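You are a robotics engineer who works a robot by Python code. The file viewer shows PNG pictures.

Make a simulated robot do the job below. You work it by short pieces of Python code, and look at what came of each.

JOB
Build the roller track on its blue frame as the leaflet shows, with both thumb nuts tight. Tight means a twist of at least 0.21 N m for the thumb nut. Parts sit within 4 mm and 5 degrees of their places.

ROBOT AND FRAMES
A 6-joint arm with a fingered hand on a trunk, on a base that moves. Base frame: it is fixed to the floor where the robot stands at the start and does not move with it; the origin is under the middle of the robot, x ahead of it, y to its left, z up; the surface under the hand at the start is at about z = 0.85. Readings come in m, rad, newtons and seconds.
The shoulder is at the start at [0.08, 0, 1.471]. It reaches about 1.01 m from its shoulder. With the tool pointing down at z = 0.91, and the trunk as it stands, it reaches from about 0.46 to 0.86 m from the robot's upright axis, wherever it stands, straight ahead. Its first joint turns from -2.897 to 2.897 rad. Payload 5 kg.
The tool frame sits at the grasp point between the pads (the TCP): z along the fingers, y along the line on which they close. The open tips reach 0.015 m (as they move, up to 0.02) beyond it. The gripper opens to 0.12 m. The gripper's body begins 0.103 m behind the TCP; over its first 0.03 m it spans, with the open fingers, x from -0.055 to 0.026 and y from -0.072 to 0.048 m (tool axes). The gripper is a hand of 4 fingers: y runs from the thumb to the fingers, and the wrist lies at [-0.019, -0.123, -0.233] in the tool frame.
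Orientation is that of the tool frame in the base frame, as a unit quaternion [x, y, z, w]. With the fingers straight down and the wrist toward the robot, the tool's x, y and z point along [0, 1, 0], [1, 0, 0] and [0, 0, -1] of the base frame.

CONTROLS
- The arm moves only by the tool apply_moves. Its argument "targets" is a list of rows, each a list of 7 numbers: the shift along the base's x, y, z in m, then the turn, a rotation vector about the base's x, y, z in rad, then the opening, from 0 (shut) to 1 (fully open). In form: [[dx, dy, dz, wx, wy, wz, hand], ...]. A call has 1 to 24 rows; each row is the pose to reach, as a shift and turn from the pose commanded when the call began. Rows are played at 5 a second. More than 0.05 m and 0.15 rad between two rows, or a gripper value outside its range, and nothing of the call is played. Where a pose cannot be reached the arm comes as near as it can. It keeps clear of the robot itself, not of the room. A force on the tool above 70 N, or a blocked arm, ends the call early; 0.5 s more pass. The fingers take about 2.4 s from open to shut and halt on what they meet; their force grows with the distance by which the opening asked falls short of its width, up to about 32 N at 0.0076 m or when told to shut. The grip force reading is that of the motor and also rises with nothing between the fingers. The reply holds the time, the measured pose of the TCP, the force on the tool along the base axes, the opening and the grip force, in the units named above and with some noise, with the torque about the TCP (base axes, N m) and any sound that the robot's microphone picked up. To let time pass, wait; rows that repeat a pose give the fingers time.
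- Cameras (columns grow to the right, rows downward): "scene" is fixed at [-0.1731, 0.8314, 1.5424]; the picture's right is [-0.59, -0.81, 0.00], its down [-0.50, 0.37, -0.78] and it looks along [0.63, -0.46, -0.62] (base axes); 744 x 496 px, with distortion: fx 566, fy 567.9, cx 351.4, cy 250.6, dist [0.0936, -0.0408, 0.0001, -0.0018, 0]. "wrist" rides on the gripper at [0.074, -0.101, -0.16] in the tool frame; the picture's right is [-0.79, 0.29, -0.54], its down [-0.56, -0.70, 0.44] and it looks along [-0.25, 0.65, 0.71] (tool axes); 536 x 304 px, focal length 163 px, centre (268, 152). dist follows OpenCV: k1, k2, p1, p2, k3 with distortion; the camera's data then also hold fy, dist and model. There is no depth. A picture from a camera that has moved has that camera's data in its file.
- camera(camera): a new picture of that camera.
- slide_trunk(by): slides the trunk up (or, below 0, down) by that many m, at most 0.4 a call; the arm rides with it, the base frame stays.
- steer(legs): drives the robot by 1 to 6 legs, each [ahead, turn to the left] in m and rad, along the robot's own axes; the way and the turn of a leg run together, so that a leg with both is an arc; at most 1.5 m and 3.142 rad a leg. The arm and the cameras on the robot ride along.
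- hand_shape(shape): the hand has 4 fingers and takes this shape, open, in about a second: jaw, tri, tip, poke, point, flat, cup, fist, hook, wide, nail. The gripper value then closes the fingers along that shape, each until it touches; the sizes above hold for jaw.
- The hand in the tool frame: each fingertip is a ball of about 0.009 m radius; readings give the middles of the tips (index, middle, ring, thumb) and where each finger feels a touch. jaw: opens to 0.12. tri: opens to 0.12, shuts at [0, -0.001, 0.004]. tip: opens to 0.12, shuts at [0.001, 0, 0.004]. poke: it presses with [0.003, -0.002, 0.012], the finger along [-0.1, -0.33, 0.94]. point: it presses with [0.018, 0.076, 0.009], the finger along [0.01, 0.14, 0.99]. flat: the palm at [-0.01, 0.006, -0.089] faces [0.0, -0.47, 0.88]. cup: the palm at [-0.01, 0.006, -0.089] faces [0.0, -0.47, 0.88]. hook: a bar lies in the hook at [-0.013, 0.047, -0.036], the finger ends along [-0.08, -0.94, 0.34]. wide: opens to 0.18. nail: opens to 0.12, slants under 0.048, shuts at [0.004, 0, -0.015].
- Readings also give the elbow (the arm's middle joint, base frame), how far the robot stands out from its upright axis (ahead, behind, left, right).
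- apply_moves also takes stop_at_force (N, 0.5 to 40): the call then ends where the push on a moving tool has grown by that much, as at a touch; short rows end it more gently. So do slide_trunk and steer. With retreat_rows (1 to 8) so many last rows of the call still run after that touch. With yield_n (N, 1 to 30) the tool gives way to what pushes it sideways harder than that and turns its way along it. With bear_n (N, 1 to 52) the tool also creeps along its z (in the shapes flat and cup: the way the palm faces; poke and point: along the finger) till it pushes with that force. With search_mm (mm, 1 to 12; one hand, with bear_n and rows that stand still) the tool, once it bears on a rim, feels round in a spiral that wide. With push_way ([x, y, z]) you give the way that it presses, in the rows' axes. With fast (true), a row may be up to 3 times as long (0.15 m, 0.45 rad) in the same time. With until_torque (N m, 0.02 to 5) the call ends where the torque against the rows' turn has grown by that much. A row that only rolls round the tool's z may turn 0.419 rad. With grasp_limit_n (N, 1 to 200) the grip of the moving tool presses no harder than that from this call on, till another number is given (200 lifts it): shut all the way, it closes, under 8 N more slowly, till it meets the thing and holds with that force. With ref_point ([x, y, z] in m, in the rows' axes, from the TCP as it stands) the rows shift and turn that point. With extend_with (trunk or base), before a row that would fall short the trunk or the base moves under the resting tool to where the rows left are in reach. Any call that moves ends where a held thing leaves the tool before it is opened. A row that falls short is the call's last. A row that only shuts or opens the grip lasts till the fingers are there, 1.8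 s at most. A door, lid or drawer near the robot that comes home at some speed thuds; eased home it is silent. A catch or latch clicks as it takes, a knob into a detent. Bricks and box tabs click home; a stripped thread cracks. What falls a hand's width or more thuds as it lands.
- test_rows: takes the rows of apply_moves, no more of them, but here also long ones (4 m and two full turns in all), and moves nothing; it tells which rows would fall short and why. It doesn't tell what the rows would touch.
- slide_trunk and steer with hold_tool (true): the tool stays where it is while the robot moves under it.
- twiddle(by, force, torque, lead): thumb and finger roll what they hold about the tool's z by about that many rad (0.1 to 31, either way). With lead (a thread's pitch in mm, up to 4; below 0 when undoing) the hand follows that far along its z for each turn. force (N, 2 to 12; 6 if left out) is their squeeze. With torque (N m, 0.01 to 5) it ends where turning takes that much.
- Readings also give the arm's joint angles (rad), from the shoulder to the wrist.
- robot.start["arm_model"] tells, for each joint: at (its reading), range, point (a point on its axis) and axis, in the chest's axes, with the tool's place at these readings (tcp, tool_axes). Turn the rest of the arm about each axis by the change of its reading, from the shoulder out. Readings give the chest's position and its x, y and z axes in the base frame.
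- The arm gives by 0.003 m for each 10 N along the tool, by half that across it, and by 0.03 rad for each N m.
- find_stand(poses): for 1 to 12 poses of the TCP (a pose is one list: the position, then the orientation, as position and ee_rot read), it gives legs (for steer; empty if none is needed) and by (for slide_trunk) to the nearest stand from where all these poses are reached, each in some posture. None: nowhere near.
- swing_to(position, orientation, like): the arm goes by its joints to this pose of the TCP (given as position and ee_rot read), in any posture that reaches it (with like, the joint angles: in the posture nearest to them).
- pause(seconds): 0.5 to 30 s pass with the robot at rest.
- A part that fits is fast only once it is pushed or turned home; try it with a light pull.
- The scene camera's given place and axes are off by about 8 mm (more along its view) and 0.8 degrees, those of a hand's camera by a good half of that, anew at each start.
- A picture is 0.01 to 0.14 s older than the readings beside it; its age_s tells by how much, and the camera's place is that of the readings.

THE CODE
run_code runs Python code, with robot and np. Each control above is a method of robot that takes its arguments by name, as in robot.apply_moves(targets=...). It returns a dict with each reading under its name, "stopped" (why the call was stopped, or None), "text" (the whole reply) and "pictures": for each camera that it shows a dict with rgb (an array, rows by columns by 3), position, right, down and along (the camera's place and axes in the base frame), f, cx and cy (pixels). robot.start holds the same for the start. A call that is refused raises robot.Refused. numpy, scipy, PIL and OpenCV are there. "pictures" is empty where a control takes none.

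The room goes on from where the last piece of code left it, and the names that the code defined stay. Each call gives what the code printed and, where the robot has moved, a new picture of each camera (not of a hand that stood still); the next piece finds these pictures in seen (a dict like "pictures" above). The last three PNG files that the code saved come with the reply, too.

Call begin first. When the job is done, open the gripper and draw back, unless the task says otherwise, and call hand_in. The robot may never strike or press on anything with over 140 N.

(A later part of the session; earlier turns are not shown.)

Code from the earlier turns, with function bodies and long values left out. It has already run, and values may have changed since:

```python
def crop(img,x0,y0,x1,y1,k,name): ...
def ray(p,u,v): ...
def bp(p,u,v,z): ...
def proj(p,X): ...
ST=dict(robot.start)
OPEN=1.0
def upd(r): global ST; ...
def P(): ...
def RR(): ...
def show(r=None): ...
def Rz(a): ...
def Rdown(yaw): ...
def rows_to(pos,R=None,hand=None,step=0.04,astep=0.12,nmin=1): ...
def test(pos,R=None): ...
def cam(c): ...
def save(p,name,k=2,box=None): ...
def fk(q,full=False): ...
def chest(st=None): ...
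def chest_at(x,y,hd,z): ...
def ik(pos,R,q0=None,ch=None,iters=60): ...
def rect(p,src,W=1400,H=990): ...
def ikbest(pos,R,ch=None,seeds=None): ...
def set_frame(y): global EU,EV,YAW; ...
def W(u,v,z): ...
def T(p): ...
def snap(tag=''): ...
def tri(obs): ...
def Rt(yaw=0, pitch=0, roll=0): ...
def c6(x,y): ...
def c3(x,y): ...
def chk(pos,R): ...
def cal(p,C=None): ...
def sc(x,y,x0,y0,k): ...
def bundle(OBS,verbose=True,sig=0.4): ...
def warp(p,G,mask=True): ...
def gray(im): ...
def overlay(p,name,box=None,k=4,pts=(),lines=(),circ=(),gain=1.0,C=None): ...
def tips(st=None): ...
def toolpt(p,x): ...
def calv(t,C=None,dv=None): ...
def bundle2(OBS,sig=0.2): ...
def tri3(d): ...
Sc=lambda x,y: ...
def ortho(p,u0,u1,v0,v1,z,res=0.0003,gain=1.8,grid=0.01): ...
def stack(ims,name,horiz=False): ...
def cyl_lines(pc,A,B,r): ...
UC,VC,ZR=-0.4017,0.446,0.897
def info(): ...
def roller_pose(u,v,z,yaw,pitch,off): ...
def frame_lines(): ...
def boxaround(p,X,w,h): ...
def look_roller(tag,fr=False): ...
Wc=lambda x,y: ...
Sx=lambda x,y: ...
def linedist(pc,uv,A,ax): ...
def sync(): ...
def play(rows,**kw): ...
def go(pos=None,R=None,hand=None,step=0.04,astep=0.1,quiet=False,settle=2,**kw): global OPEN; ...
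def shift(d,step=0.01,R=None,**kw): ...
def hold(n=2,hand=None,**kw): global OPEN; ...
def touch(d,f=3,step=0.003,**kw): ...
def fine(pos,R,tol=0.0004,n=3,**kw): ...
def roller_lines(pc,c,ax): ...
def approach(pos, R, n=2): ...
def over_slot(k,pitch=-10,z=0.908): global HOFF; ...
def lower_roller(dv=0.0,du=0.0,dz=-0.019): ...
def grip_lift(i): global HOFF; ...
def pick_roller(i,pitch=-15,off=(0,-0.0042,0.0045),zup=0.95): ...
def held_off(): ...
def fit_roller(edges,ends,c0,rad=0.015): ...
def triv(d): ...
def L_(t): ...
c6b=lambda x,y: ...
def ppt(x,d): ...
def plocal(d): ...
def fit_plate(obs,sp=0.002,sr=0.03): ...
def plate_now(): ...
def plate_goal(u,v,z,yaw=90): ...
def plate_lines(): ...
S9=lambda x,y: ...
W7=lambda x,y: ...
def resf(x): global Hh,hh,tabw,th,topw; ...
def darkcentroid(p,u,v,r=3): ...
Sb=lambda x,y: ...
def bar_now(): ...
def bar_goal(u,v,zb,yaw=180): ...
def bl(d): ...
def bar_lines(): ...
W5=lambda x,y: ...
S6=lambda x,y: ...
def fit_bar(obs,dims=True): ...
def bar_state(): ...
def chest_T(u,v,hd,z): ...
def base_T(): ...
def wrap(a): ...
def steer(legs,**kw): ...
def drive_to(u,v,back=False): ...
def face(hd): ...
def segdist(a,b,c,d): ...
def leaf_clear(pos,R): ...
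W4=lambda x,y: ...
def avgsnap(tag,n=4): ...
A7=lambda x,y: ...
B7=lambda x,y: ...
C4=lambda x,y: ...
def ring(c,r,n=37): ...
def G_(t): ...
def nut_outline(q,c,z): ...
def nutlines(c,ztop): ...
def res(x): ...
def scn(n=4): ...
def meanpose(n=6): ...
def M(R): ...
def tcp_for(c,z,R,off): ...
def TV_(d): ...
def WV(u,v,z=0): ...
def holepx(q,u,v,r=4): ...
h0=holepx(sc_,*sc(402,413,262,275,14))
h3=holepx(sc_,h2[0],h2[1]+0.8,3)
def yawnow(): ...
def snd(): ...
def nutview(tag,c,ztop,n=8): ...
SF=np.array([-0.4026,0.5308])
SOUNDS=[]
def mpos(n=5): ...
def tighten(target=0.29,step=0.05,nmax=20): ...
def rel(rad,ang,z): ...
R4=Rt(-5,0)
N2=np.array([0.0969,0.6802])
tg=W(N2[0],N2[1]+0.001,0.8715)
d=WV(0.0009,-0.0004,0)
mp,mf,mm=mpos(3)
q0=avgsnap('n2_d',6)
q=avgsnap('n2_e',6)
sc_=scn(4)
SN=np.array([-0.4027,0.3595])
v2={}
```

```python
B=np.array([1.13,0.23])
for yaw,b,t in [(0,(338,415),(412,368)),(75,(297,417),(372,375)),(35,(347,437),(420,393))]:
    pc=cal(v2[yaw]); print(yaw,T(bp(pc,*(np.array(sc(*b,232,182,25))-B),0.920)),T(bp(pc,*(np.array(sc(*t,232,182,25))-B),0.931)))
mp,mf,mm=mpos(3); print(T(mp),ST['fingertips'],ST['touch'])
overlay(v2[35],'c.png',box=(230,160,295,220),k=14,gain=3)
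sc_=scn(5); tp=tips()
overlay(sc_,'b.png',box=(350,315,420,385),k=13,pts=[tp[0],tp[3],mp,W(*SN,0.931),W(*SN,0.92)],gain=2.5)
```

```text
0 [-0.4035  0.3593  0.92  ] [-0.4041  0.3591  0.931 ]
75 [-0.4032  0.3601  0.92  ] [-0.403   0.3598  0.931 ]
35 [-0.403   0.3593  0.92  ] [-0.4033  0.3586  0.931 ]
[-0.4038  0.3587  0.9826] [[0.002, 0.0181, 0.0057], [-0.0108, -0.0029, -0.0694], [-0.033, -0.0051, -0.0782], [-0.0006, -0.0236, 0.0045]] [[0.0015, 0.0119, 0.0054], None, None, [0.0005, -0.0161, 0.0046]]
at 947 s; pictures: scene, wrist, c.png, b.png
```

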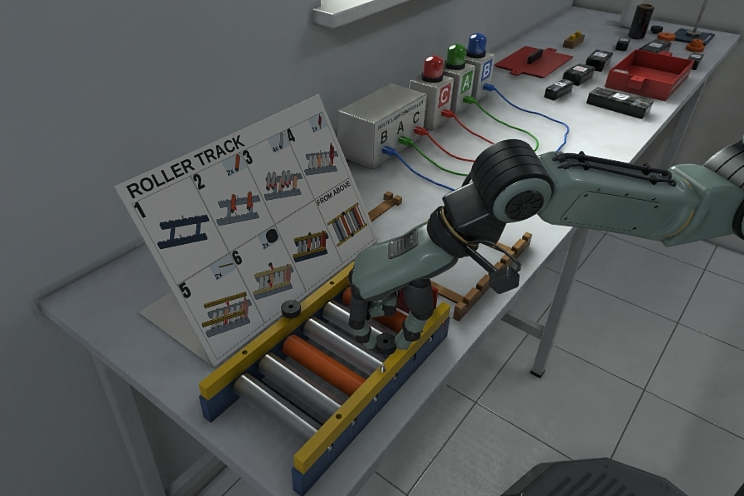

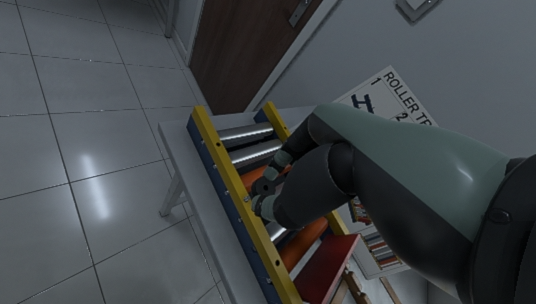

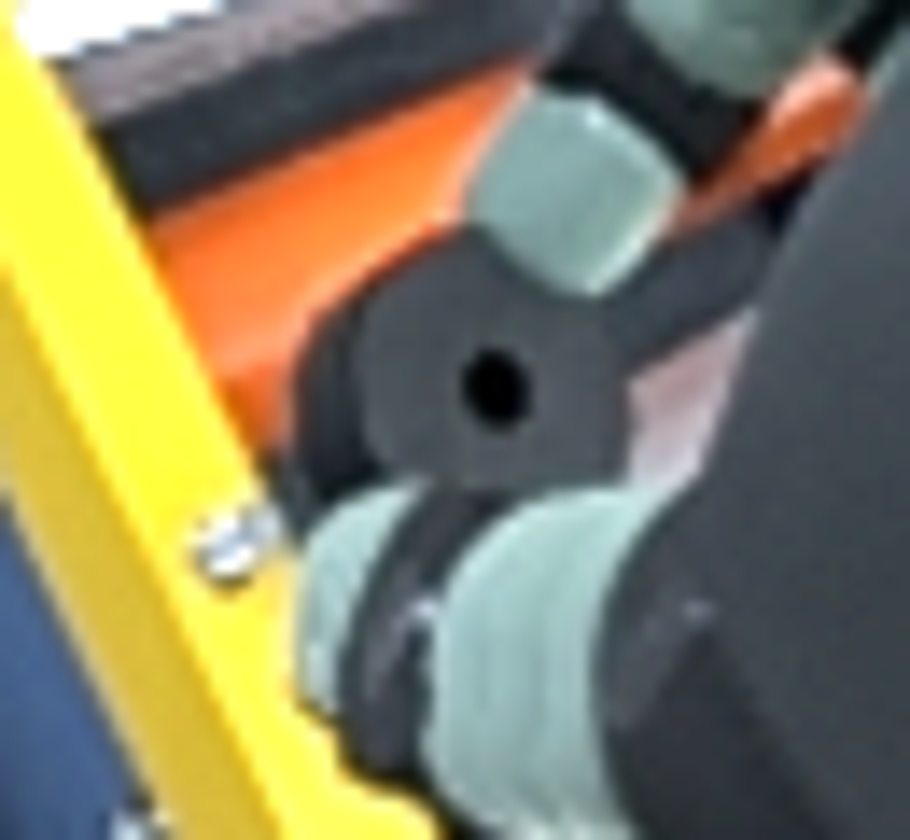

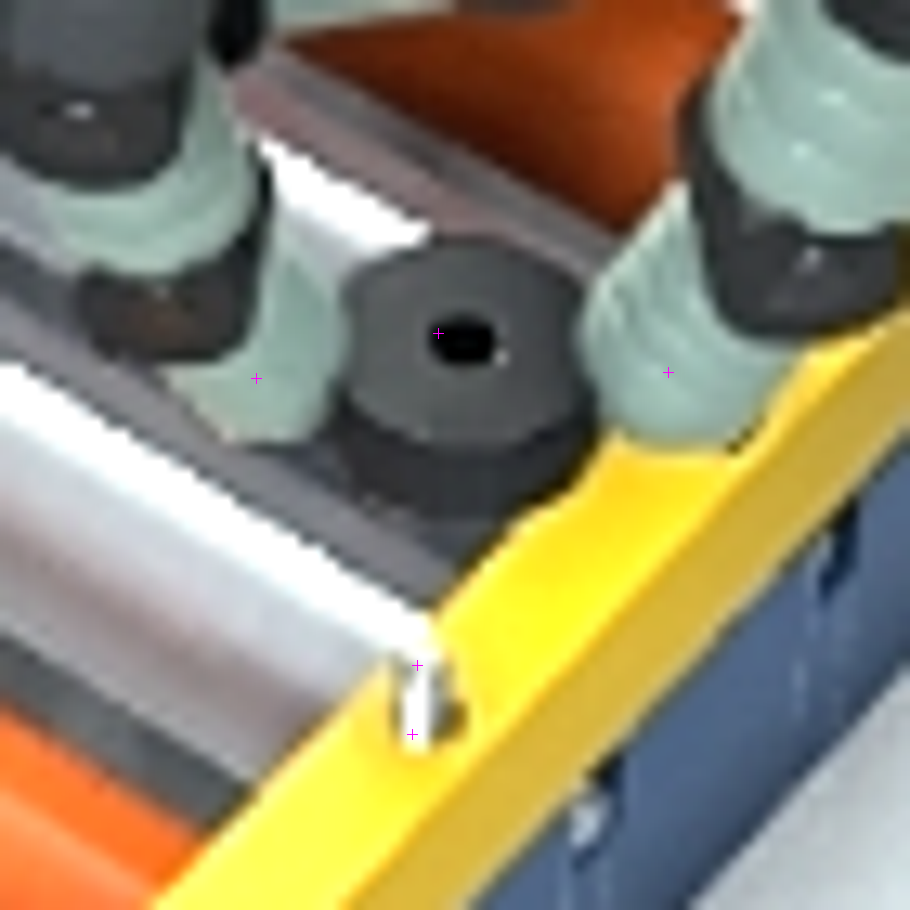

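```python
SN=np.array([-0.4032,0.3594]); NO=np.array([0.0007,-0.0021,0]); R5=Rt(35,0)
go(tcp_for(SN,0.965,R5,NO),R5,step=0.008,quiet=True); hold(2); sync()
go(tcp_for(SN,0.9545,R5,NO),R5,step=0.004,quiet=True); hold(2); sync()
approach(tcp_for(SN,0.9545,R5,NO),R5)
mp,mf,mm=mpos(4)
print('nut axis',T(mp+M(RR())@NO),mf,mm,RR().as_matrix()[:,2] if hasattr(RR(),'as_matrix') else RR()[:,2])
sc_=scn(5)
overlay(sc_,'b.png',box=(355,330,415,390),k=15,pts=[W(*SN,0.92),W(*SN,0.931),W(*SN,mp[2]-0.0005)],gain=2.5)
```

```text
nut axis [-0.4044  0.359   0.9534] [ 0.045  -0.1725 -0.2475] [0.005  0.0325 0.0025] [-0.0012  0.0089 -1.    ]
at 957 s; pictures: scene, wrist, b.png
```

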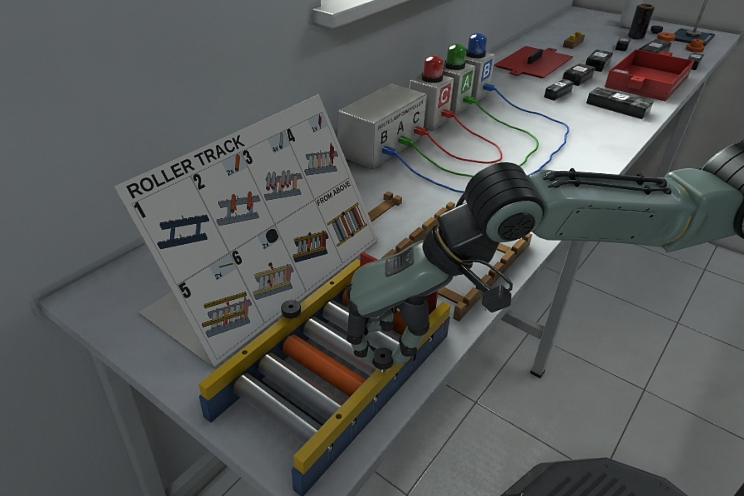

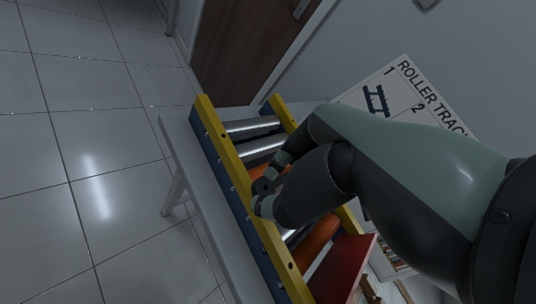

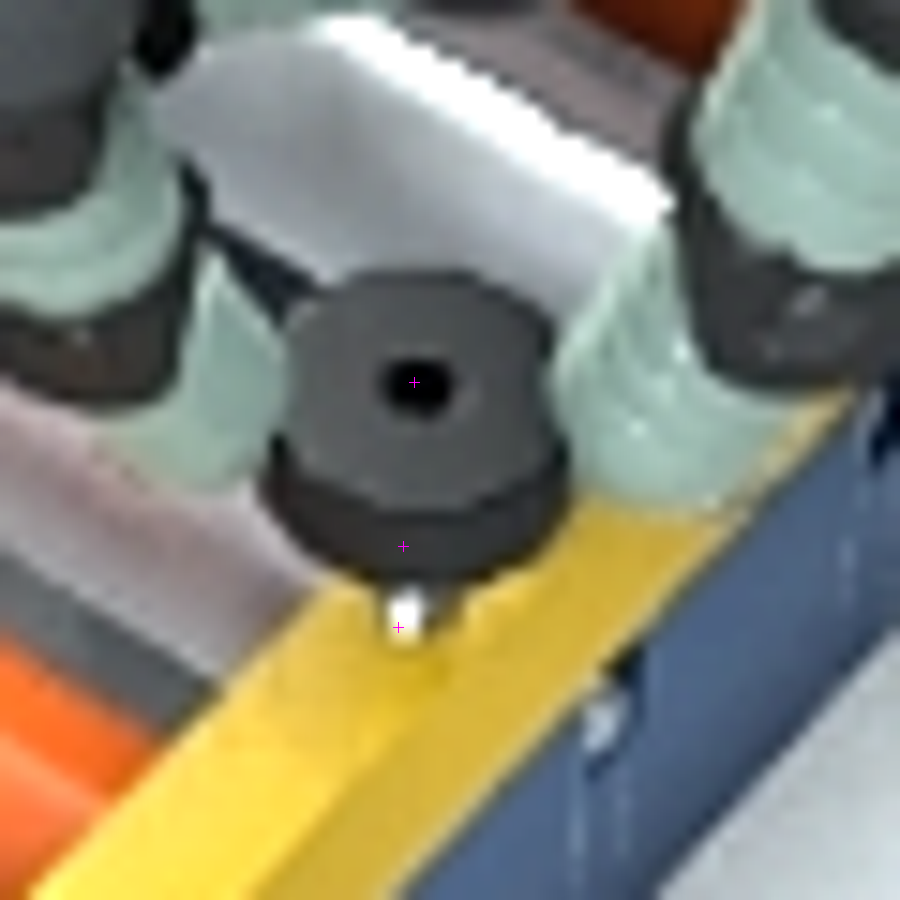

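```python
d=WV(0.0012,0.0004,0)
play([[d[0],d[1],0,0,0,0,OPEN]]*3)
for i in range(16):
    r=play([[0,0,-0.001,0,0,0,OPEN]]*4)
    f=TV_(ST['mean force'])
    print(i,np.round(T(P()+M(RR())@NO),4),np.round(f,2),ST['moment'],ST['stopped'],snd())
    if abs(f[2])>2.5 or np.hypot(f[0],f[1])>3.5: break
sync()
sc_=scn(5)
overlay(sc_,'b.png',box=(355,330,415,390),k=15,pts=[W(*SN,0.92),W(*SN,0.931),W(*SN,0.9433)],gain=2.5)
```

```text
0 [-0.4031  0.3596  0.9535] [-0.46  0.04 -0.3 ] [0.01, 0.0, -0.03] None []
1 [-0.4031  0.3596  0.9535] [ 0.26  0.1  -0.32] [0.02, -0.03, -0.02] None []
2 [-0.4036  0.3594  0.9502] [ 0.12  0.27 -0.45] [-0.01, 0.0, 0.01] None []
3 [-0.4038  0.3595  0.9497] [-0.31  0.09 -0.38] [-0.03, -0.01, -0.03] None []
4 [-0.4038  0.3595  0.9497] [-0.21  0.19 -0.18] [0.01, -0.01, -0.01] None []
5 [-0.4031  0.3602  0.9479] [-0.09 -0.5   0.86] [-0.03, -0.01, -0.04] None []
6 [-0.4033  0.3583  0.9475] [ 0.19 -0.11 -0.2 ] [0.02, 0.03, 0.01] None []
7 [-0.403   0.359   0.9464] [ 0.04  0.36 -0.15] [0.01, 0.0, 0.02] None []
8 [-0.4029  0.3592  0.944 ] [ 0.6   0.69 -0.44] [0.01, -0.01, -0.05] None []
9 [-0.4033  0.3609  0.9442] [ 1.74  0.94 -0.85] [0.04, -0.03, 0.03] None []
10 [-0.4031  0.3611  0.9441] [1.32 0.66 0.01] [0.02, -0.03, 0.02] None []
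11 [-0.4031  0.3612  0.9438] [0.93 0.09 1.93] [0.02, -0.02, 0.01] None []
12 [-0.4031  0.3612  0.9437] [0.29 0.47 2.  ] [0.0, -0.02, 0.03] None []
13 [-0.4031  0.3611  0.9422] [0.81 0.19 4.42] [0.03, 0.0, 0.01] None []
at 970 s; pictures: scene, wrist, b.png
```

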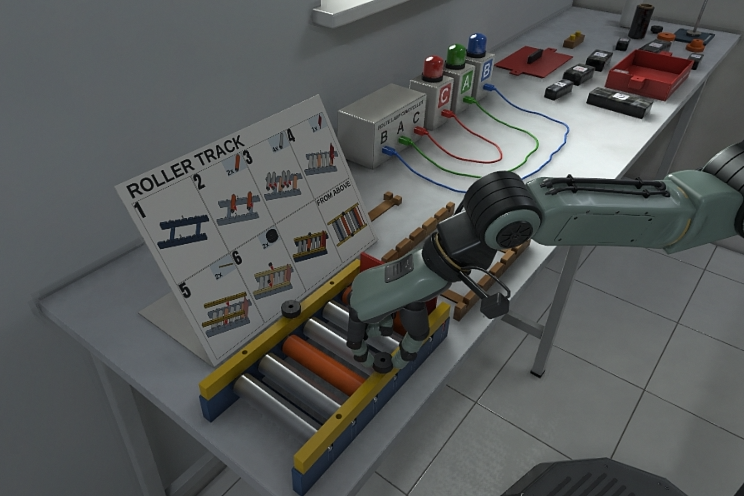

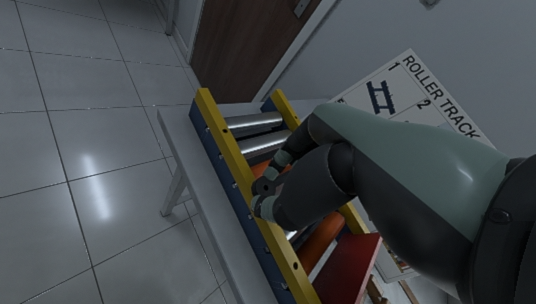

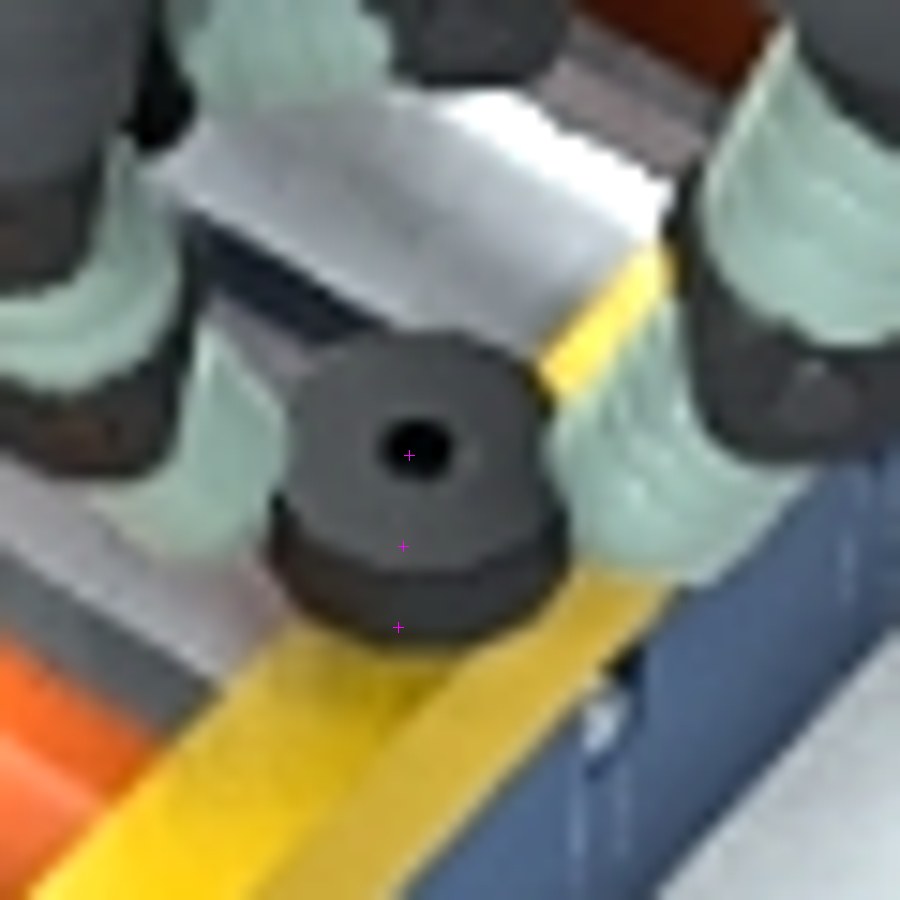

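```python
play([[0,0,0.0012,0,0,0,OPEN]]*4); print(TV_(ST['mean force']),T(P()+M(RR())@NO))
hold(6,hand=0.32); sync()
SN=np.array([-0.403,0.3603])
R6=Rt(35,0); NO0=np.array([0,-0.0007,0])
go(tcp_for(SN,0.9422,R6,NO0),R6,step=0.003,astep=0.05,quiet=True); hold(2); sync(); approach(tcp_for(SN,0.9422,R6,NO0),R6)
mp,mf,mm=mpos(3); print(T(mp),mf,mm)
sc_=scn(6); g0=holepx(sc_,*sc(417,449,355,330,15),4); print(g0)
overlay(sc_,'a.png',box=(355,330,415,390),k=15,pts=[tips()[0],tips()[3],W(*SN,0.9433)],gain=2.5)
r=robot.twiddle(by=12.5,force=6,torque=0.10,lead=1.25); upd(r); print(r['text']); print(T(P()),yawnow())
sc_=scn(6); g1=holepx(sc_,g0[0],g0[1]+1.2,4); print(g1-g0)
overlay(sc_,'b.png',box=(355,330,415,390),k=15,pts=[tips()[0],tips()[3],W(*SN,0.9433)],gain=2.5)
```

```text
[0.7344 1.2733 2.83  ] [-0.4032  0.3606  0.9423]
[-0.4044  0.3606  0.9425] [ 0.1533 -0.0133  0.0167] [-0.0033 -0.02    0.0067]
[382.411  359.4132]
clock: 1020.1
position: [0.2304, 0.49, 0.9389]
ee_rot: [0.331, 0.944, 0.0, 0.0]
contact_force: [1.6, 0.8, 1.3]
mean force: [0.58, 0.18, -0.02]
moment: [-0.02, 0.0, -0.02]
width: 0.0243
grip_force: 0.1
shape: tip
fingertips: [[0.0091, 0.0226, 0.0047], [-0.0112, -0.0047, -0.0615], [-0.0329, -0.006, -0.0699], [-0.0081, -0.0249, 0.0044]]
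joint angles: [-1.18, 0.066, 0.0, 1.681, -0.213, -1.14, 0.351]
elbow: [0.0523, 0.0636, 1.1535]
trunk travel left (down, up): [-0.834, 0.006]
robot x, y, heading: [-0.0517, -0.0042, 0.044]
stands out: [0.371, 0.296, 0.537, 0.338]
chest position: [-0.0503, -0.0026, 1.555]
chest axes: [[0.9992, 0.0412, 0.0], [-0.0412, 0.9992, -0.0001], [0.0, 0.0001, 1.0]]
fingers rolled: 12.549
strokes: 19
[-0.4038  0.3608  0.9389] 34.75503524188802
[-0.0437  1.5353]
at 1020 s; pictures: scene, wrist, a.png, b.png
```

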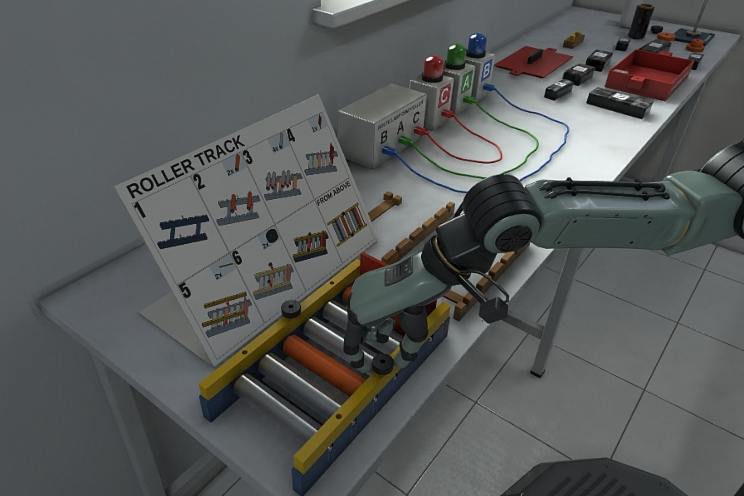

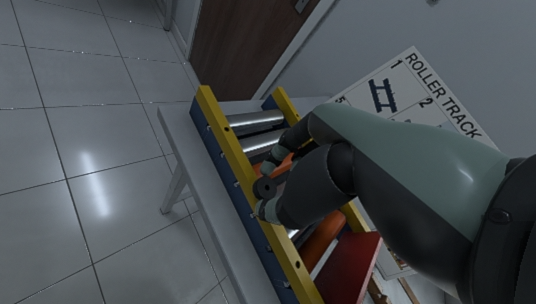

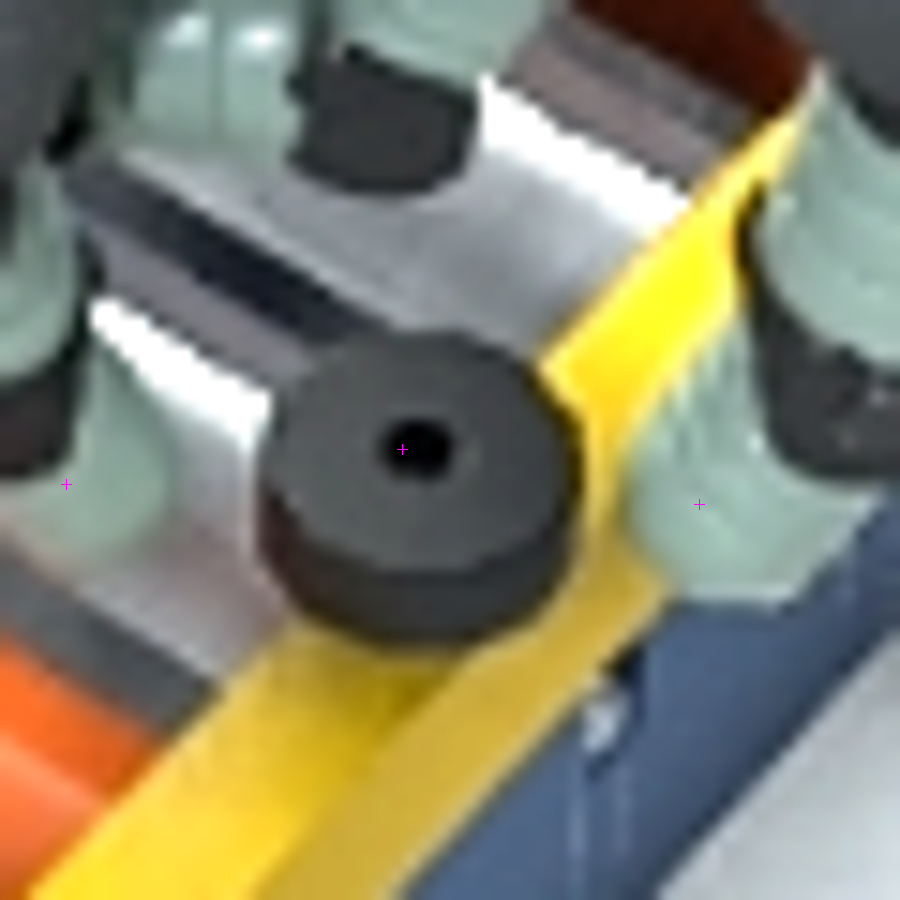

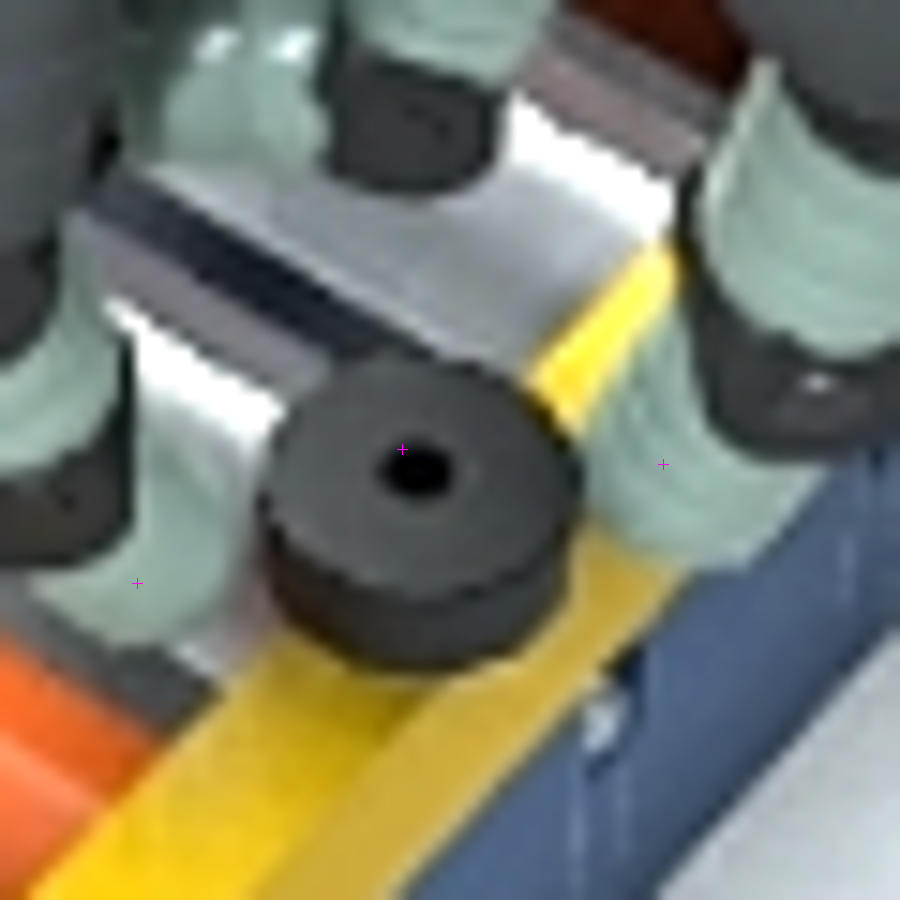

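```python
r=robot.twiddle(by=10,force=6,torque=0.10,lead=1.0); upd(r); print(r['text']); print(T(P()),yawnow())
sc_=scn(6); g2=holepx(sc_,g1[0],g1[1]+0.4,4); print(g2-g0)
overlay(sc_,'b.png',box=(355,330,415,390),k=15,pts=[tips()[0],tips()[3],W(*SN,0.9433)],gain=2.5)
```

```text
clock: 1058.2
position: [0.2289, 0.4885, 0.9383]
ee_rot: [0.57, 0.822, 0.005, -0.005]
contact_force: [0.2, -0.4, 0.3]
mean force: [0.06, -0.5, -0.37]
moment: [-0.01, 0.01, 0.0]
width: 0.0332
grip_force: 0.1
shape: tip
fingertips: [[0.0003, 0.0253, 0.005], [-0.0105, -0.0032, -0.055], [-0.0331, -0.0086, -0.0656], [0.0009, -0.0268, 0.0032]]
joint angles: [-1.312, 0.134, 0.0, 1.59, -0.538, -1.358, 1.018]
elbow: [0.0468, 0.0896, 1.1557]
trunk travel left (down, up): [-0.834, 0.006]
robot x, y, heading: [-0.0517, -0.0042, 0.044]
stands out: [0.358, 0.296, 0.529, 0.338]
chest position: [-0.0503, -0.0025, 1.555]
chest axes: [[0.9992, 0.0412, 0.0], [-0.0412, 0.9992, -0.0002], [0.0, 0.0002, 1.0]]
fingers rolled: 6.178
strokes: 11
stopped: the twist at the wrist rose to the torque asked for
[-0.4027  0.3589  0.9383] 3.9217457320270865
[-0.1312  2.1301]
at 1058 s; pictures: scene, wrist, b.png
```

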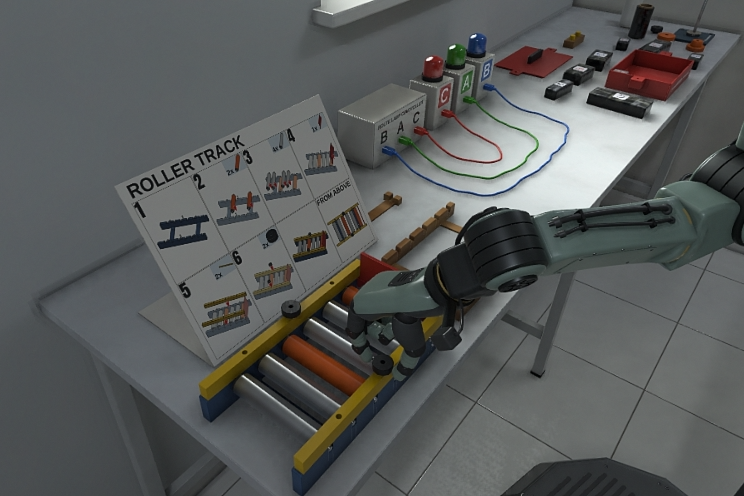

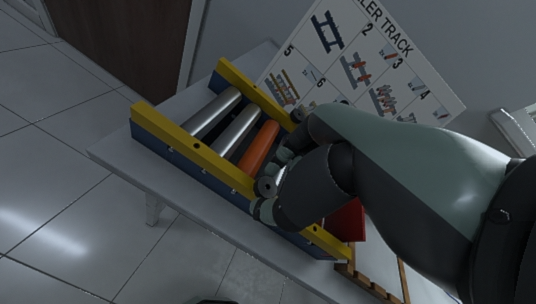

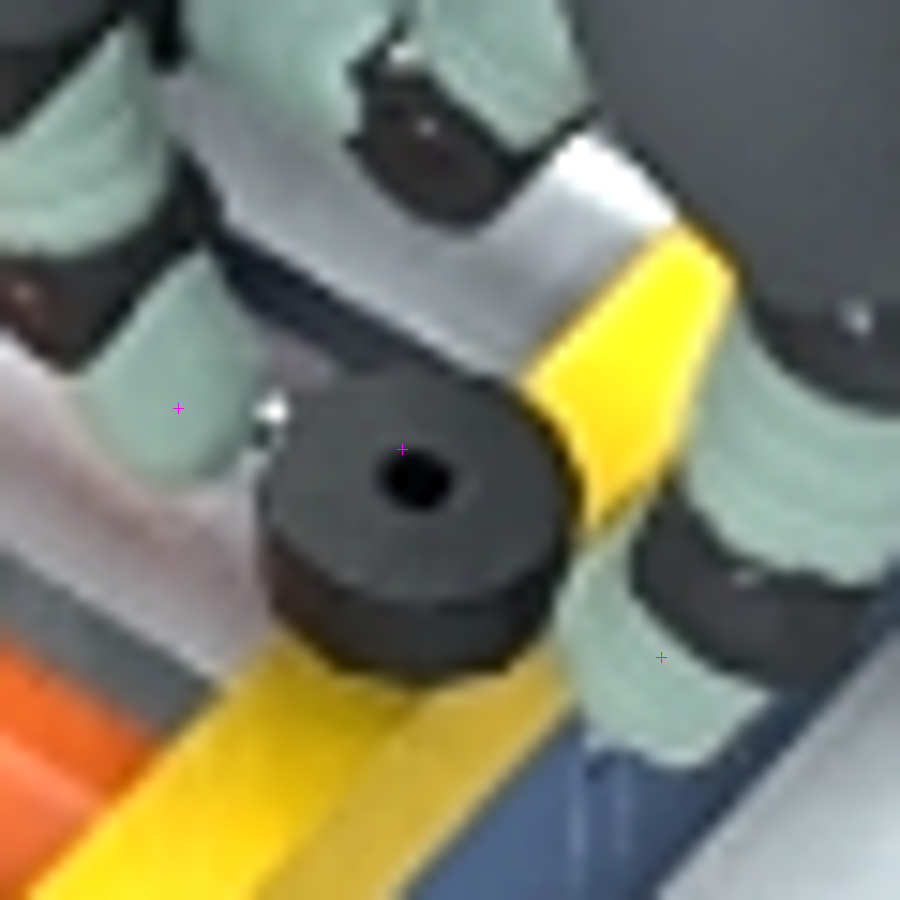

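```python
sync(); hold(3,hand=0.34); sync()
R7=Rt(45,0); SN=np.array([-0.4029,0.360])
go(tcp_for(SN,0.9383,R7,NO0),R7,step=0.003,astep=0.06,quiet=True); hold(2); sync(); approach(tcp_for(SN,0.9383,R7,NO0),R7)
mp,mf,mm0=mpos(4); print(T(mp),mf,mm0, ST.get('touch'))
sc_=scn(8); scA=sc_
overlay(sc_,'a.png',box=(365,345,401,381),k=24,gain=3)
hold(8,hand=0.0,grasp_limit_n=200)
mp,mf,mm=mpos(3); print(T(mp),TV_(mf),mm, ST.get('touch'),ST['width'],ST['grip_force'],ST['fingertips'])
tighten(0.29,0.05,16)
```

```text
[-0.4031  0.3595  0.9395] [ 0.16    0.1075 -0.0675] [ 0.0025  0.     -0.0025] None
[-0.4031  0.3601  0.9385] [0.9053 1.0414 0.07  ] [ 0.0567 -0.0333 -0.07  ] [[0.0016, 0.0142, 0.0055], None, None, [0.0007, -0.014, 0.0036]] 0.0194 32.2 [[0.0021, 0.0193, 0.005], [-0.0108, -0.0023, -0.0687], [-0.0331, -0.0054, -0.0782], [-0.0006, -0.0199, 0.0037]]
0 yaw 42.7 [-0.4031  0.3601  0.9385] F [-0.  -0.2  0.4] Mz 0.007 w 0.0193 touch [[0.0024, 0.0141, 0.0044], [0.0015, -0.0138, 0.0035]] None []
1 yaw 39.9 [-0.4033  0.3598  0.9384] F [1.8 0.5 0.2] Mz 0.083 w 0.0193 touch [[0.002, 0.0138, 0.0055], [0.0005, -0.0134, 0.0037]] None []
2 yaw 37.0 [-0.4032  0.3599  0.9386] F [ 1.  -0.3 -0. ] Mz 0.160 w 0.0188 touch [[0.0023, 0.0142, 0.0056], [-0.0002, -0.0145, 0.0033]] None []
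3 yaw 34.1 [-0.403   0.3601  0.9384] F [1.1 0.3 0.1] Mz 0.273 w 0.0188 touch [[0.0009, 0.0142, 0.0047], [0.0022, -0.0143, 0.0029]] None []
4 yaw 32.4 [-0.4027  0.3603  0.9384] F [-1.1  1.9 -0.1] Mz 0.270 w 0.0188 touch [[0.0017, 0.014, 0.0045], [0.0026, -0.0142, 0.0025]] None []
5 yaw 30.8 [-0.4028  0.36    0.9383] F [-1.   2.3  0.5] Mz 0.250 w 0.019 touch [[0.0006, 0.0146, 0.0052], [0.0029, -0.0135, 0.0024]] None []
6 yaw 29.0 [-0.403   0.3597  0.9384] F [-1.7  2.2 -0.1] Mz 0.267 w 0.0189 touch [[0.0017, 0.0135, 0.0052], [0.0014, -0.0139, 0.0028]] None []
7 yaw 27.6 [-0.4032  0.3598  0.9383] F [-0.4  0.6  0.6] Mz 0.267 w 0.0189 touch [[0.001, 0.0144, 0.005], [0.0007, -0.0143, 0.0024]] None []
8 yaw 25.6 [-0.4033  0.3598  0.9383] F [ 0.1 -0.2  0.8] Mz 0.290 w 0.0189 touch [[0.0009, 0.0141, 0.0055], [0.0006, -0.0139, 0.0036]] None []
at 1087 s; pictures: scene, wrist, a.png
```

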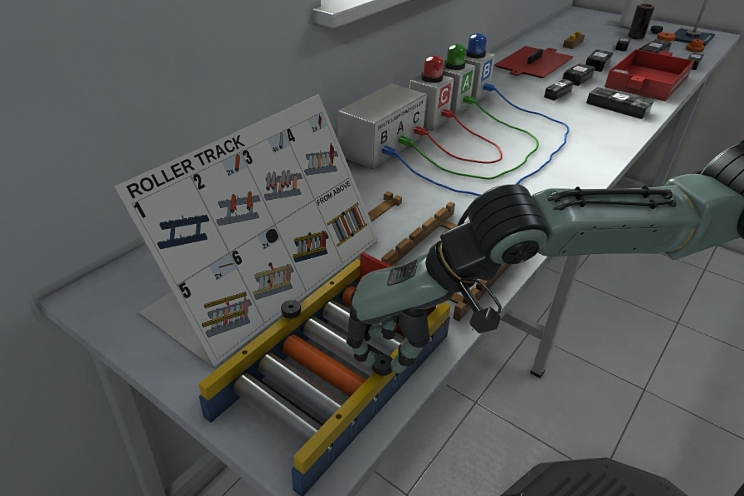

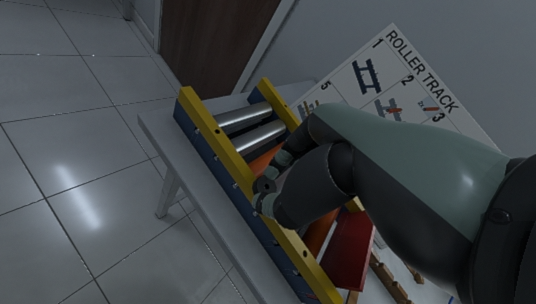

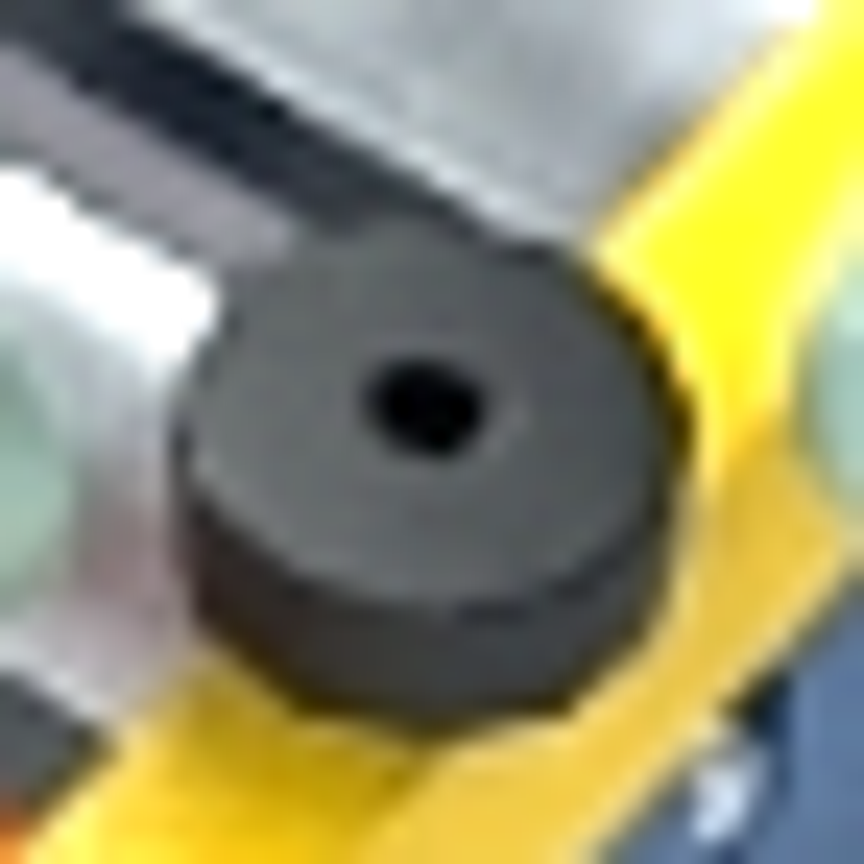

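```python
mp,mf,mm=mpos(5); print('held',mm)
tighten(0.305,0.03,5)
mp,mf,mm=mpos(6); print('held',mm,TV_(mf),ST['touch'],SOUNDS)
```

```text
held [0.002 0.01  0.28 ]
0 yaw 24.1 [-0.4033  0.3596  0.9383] F [-1.5  2.5 -0.1] Mz 0.300 w 0.0189 touch [[0.0017, 0.0137, 0.0052], [0.0017, -0.0138, 0.0029]] None []
1 yaw 22.6 [-0.4032  0.3599  0.9383] F [-1.8 -0.6  0.4] Mz 0.307 w 0.0189 touch [[0.0016, 0.0142, 0.0054], [0.0015, -0.0143, 0.0027]] None []
held [0.0317 0.0033 0.3017] [-1.9622 -0.8881  0.465 ] [[0.0008, 0.0145, 0.0051], None, None, [0.0006, -0.0146, 0.0025]] []
at 1096 s; pictures: scene, wrist
```

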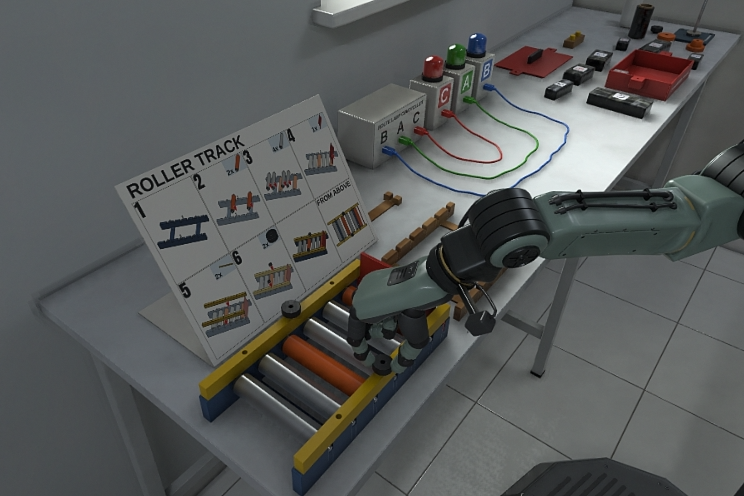

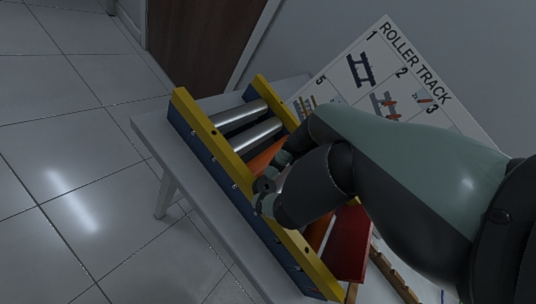

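```python
hold(8,hand=0.42); sync(); info()
go(W(*SN,0.965),step=0.005,quiet=True)
go(W(-0.33,0.36,1.06),Rt(15,0),quiet=True); hold(2); sync(); info()
q=avgsnap('fin_top',5)
overlay(q,'a.png',box=(80,40,380,304),k=3.5,gain=1.8)
go(W(-0.12,0.42,1.08),Rt(10,0),quiet=True); hold(2); sync(); info()
sc_=scn(6); g3=holepx(sc_,g2[0],g2[1],4); print(g3-g0, holepx(sc_,h3[0],h3[1],3)-h0)
overlay(sc_,'b.png',box=(180,240,470,496),k=3.5,gain=1.8)
overlay(sc_,'c.png',box=(110,90,390,370),k=3.5,gain=1.8)
```

```text
T [-0.4027  0.3597  0.9383] F [-0.3579 -0.1855  0.25  ] M [ 0.0277  0.023  -0.01  ] w 0.0522 g 0.1 touch None stop None {}
T [-0.3301  0.3575  1.0613] F [0.1579 0.1095 0.01  ] M [0.022  0.0039 0.    ] w 0.0522 g 0.2 touch None stop None {}
T [-0.1207  0.4219  1.0795] F [ 0.1321  0.0232 -0.21  ] M [ 0.0287 -0.0086  0.    ] w 0.0522 g 0.0 touch None stop None {}
[-0.1113  2.1083] [0.1034 1.9493]
at 1106 s; pictures: scene, wrist, a.png, b.png, c.png
```

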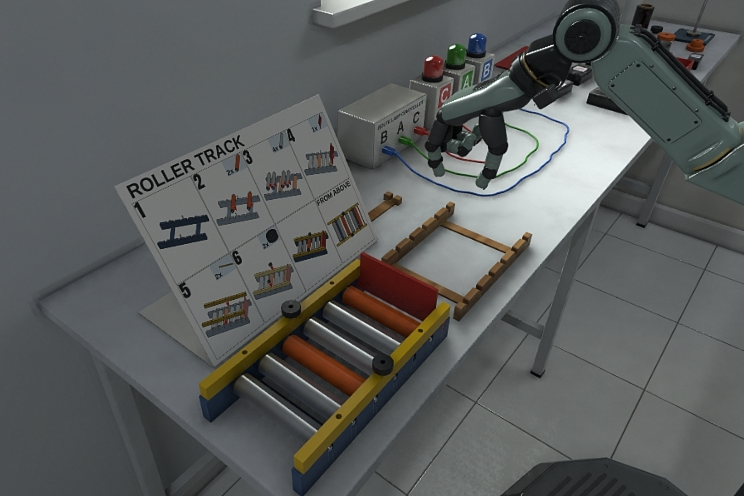

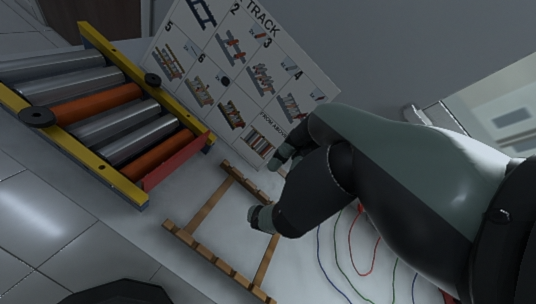

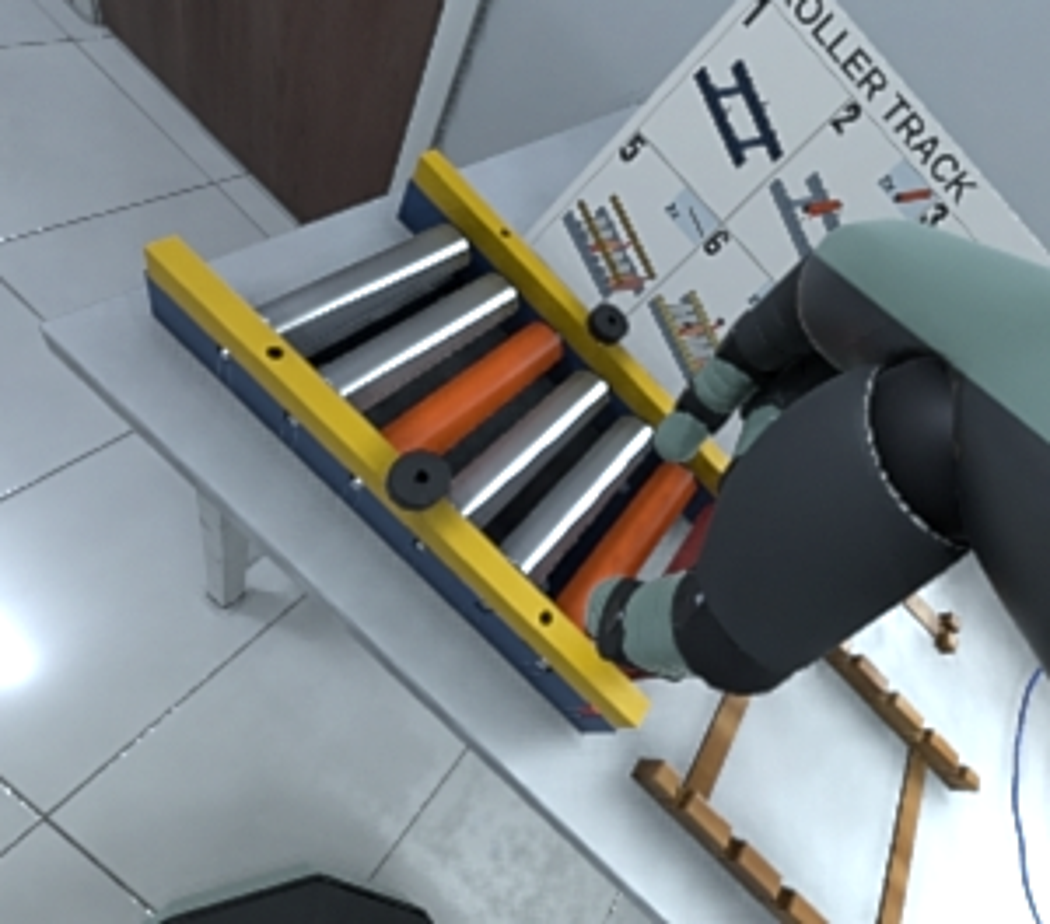

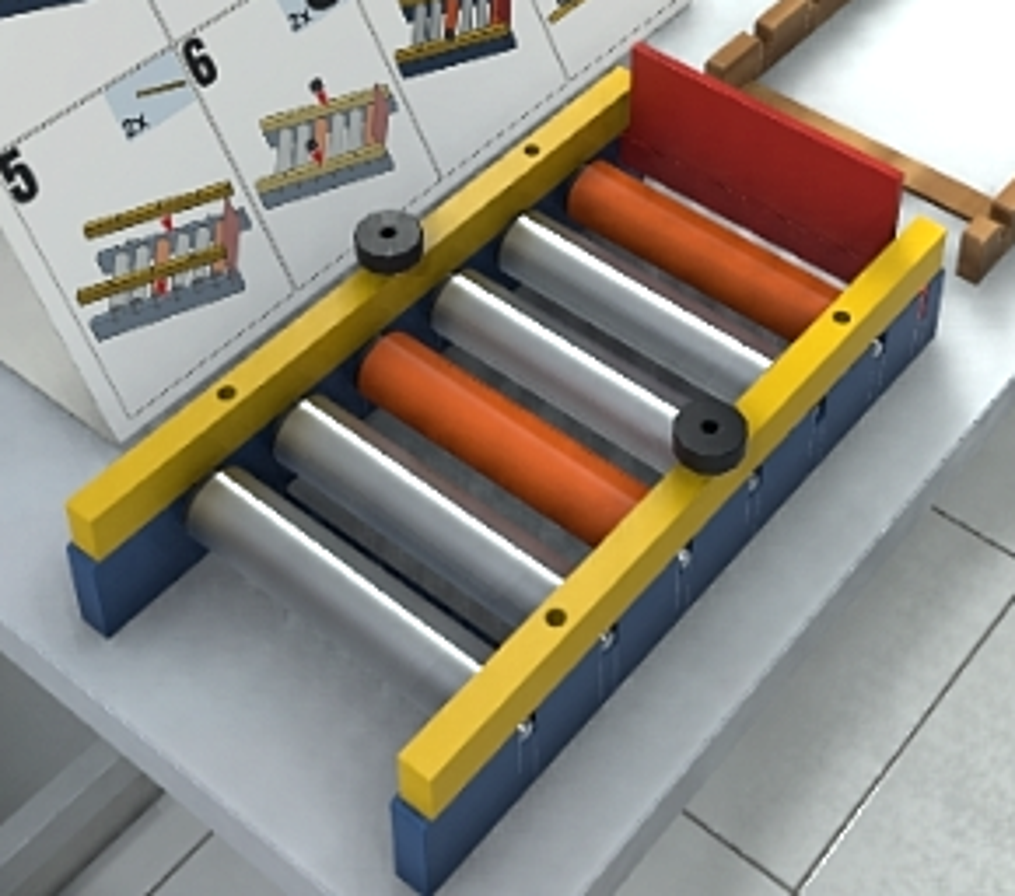

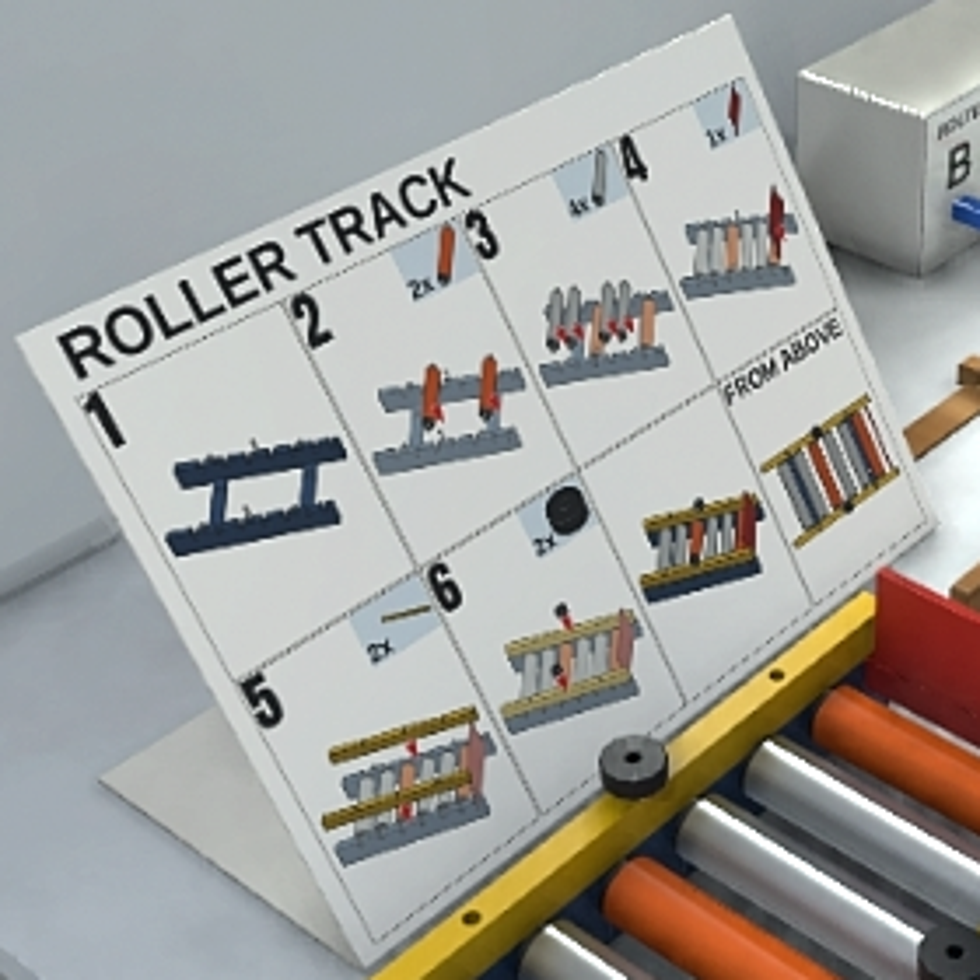

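```python
print(chk(W(0.10,0.42,1.10),Rt(-10,0)))
go(W(0.02,0.43,1.10),Rt(0,0),quiet=True)
hold(10,hand=1.0); sync(); info()
s1=scn(5); s0=robot.start['pictures']['scene']
a=s0['rgb'].astype(float); b=s1['rgb'].astype(float); b*=np.median(a)/np.median(b)
import cv2
dd=cv2.GaussianBlur(np.abs(a-b).max(2),(0,0),1.0)
from PIL import Image
Image.fromarray(np.vstack([np.clip(a*1.4,0,255),np.clip(b*1.4,0,255),np.repeat(np.clip(dd*5,0,255)[...,None],3,2)]).astype(np.uint8)).save('a.png')
for nm,c,px in (('far',SF,holepx(s1,h3[0],h3[1],3)),('near',SN,holepx(s1,g2[0],g2[1],4))):
    pc=cal(s1); zs=np.arange(0.93,0.95,0.0001)
    e=[abs(np.array(proj(pc,W(*c,z))).ravel()[1]-px[1]) for z in zs]; print(nm,'nut top z',zs[int(np.argmin(e))])
```

```text
(np.float64(0.2), array([0.008 , 0.0234, 1.1463]), array([0.0978, 0.2956, 1.333 ]))
T [0.0222 0.4295 1.1007] F [-0.1054  0.0314 -0.17  ] M [-0.0373 -0.0202  0.    ] w 0.1172 g 0.0 touch None stop None {}
far nut top z 0.9401999999999989
near nut top z 0.939299999999999
at 1111 s; pictures: scene, wrist, a.png
```

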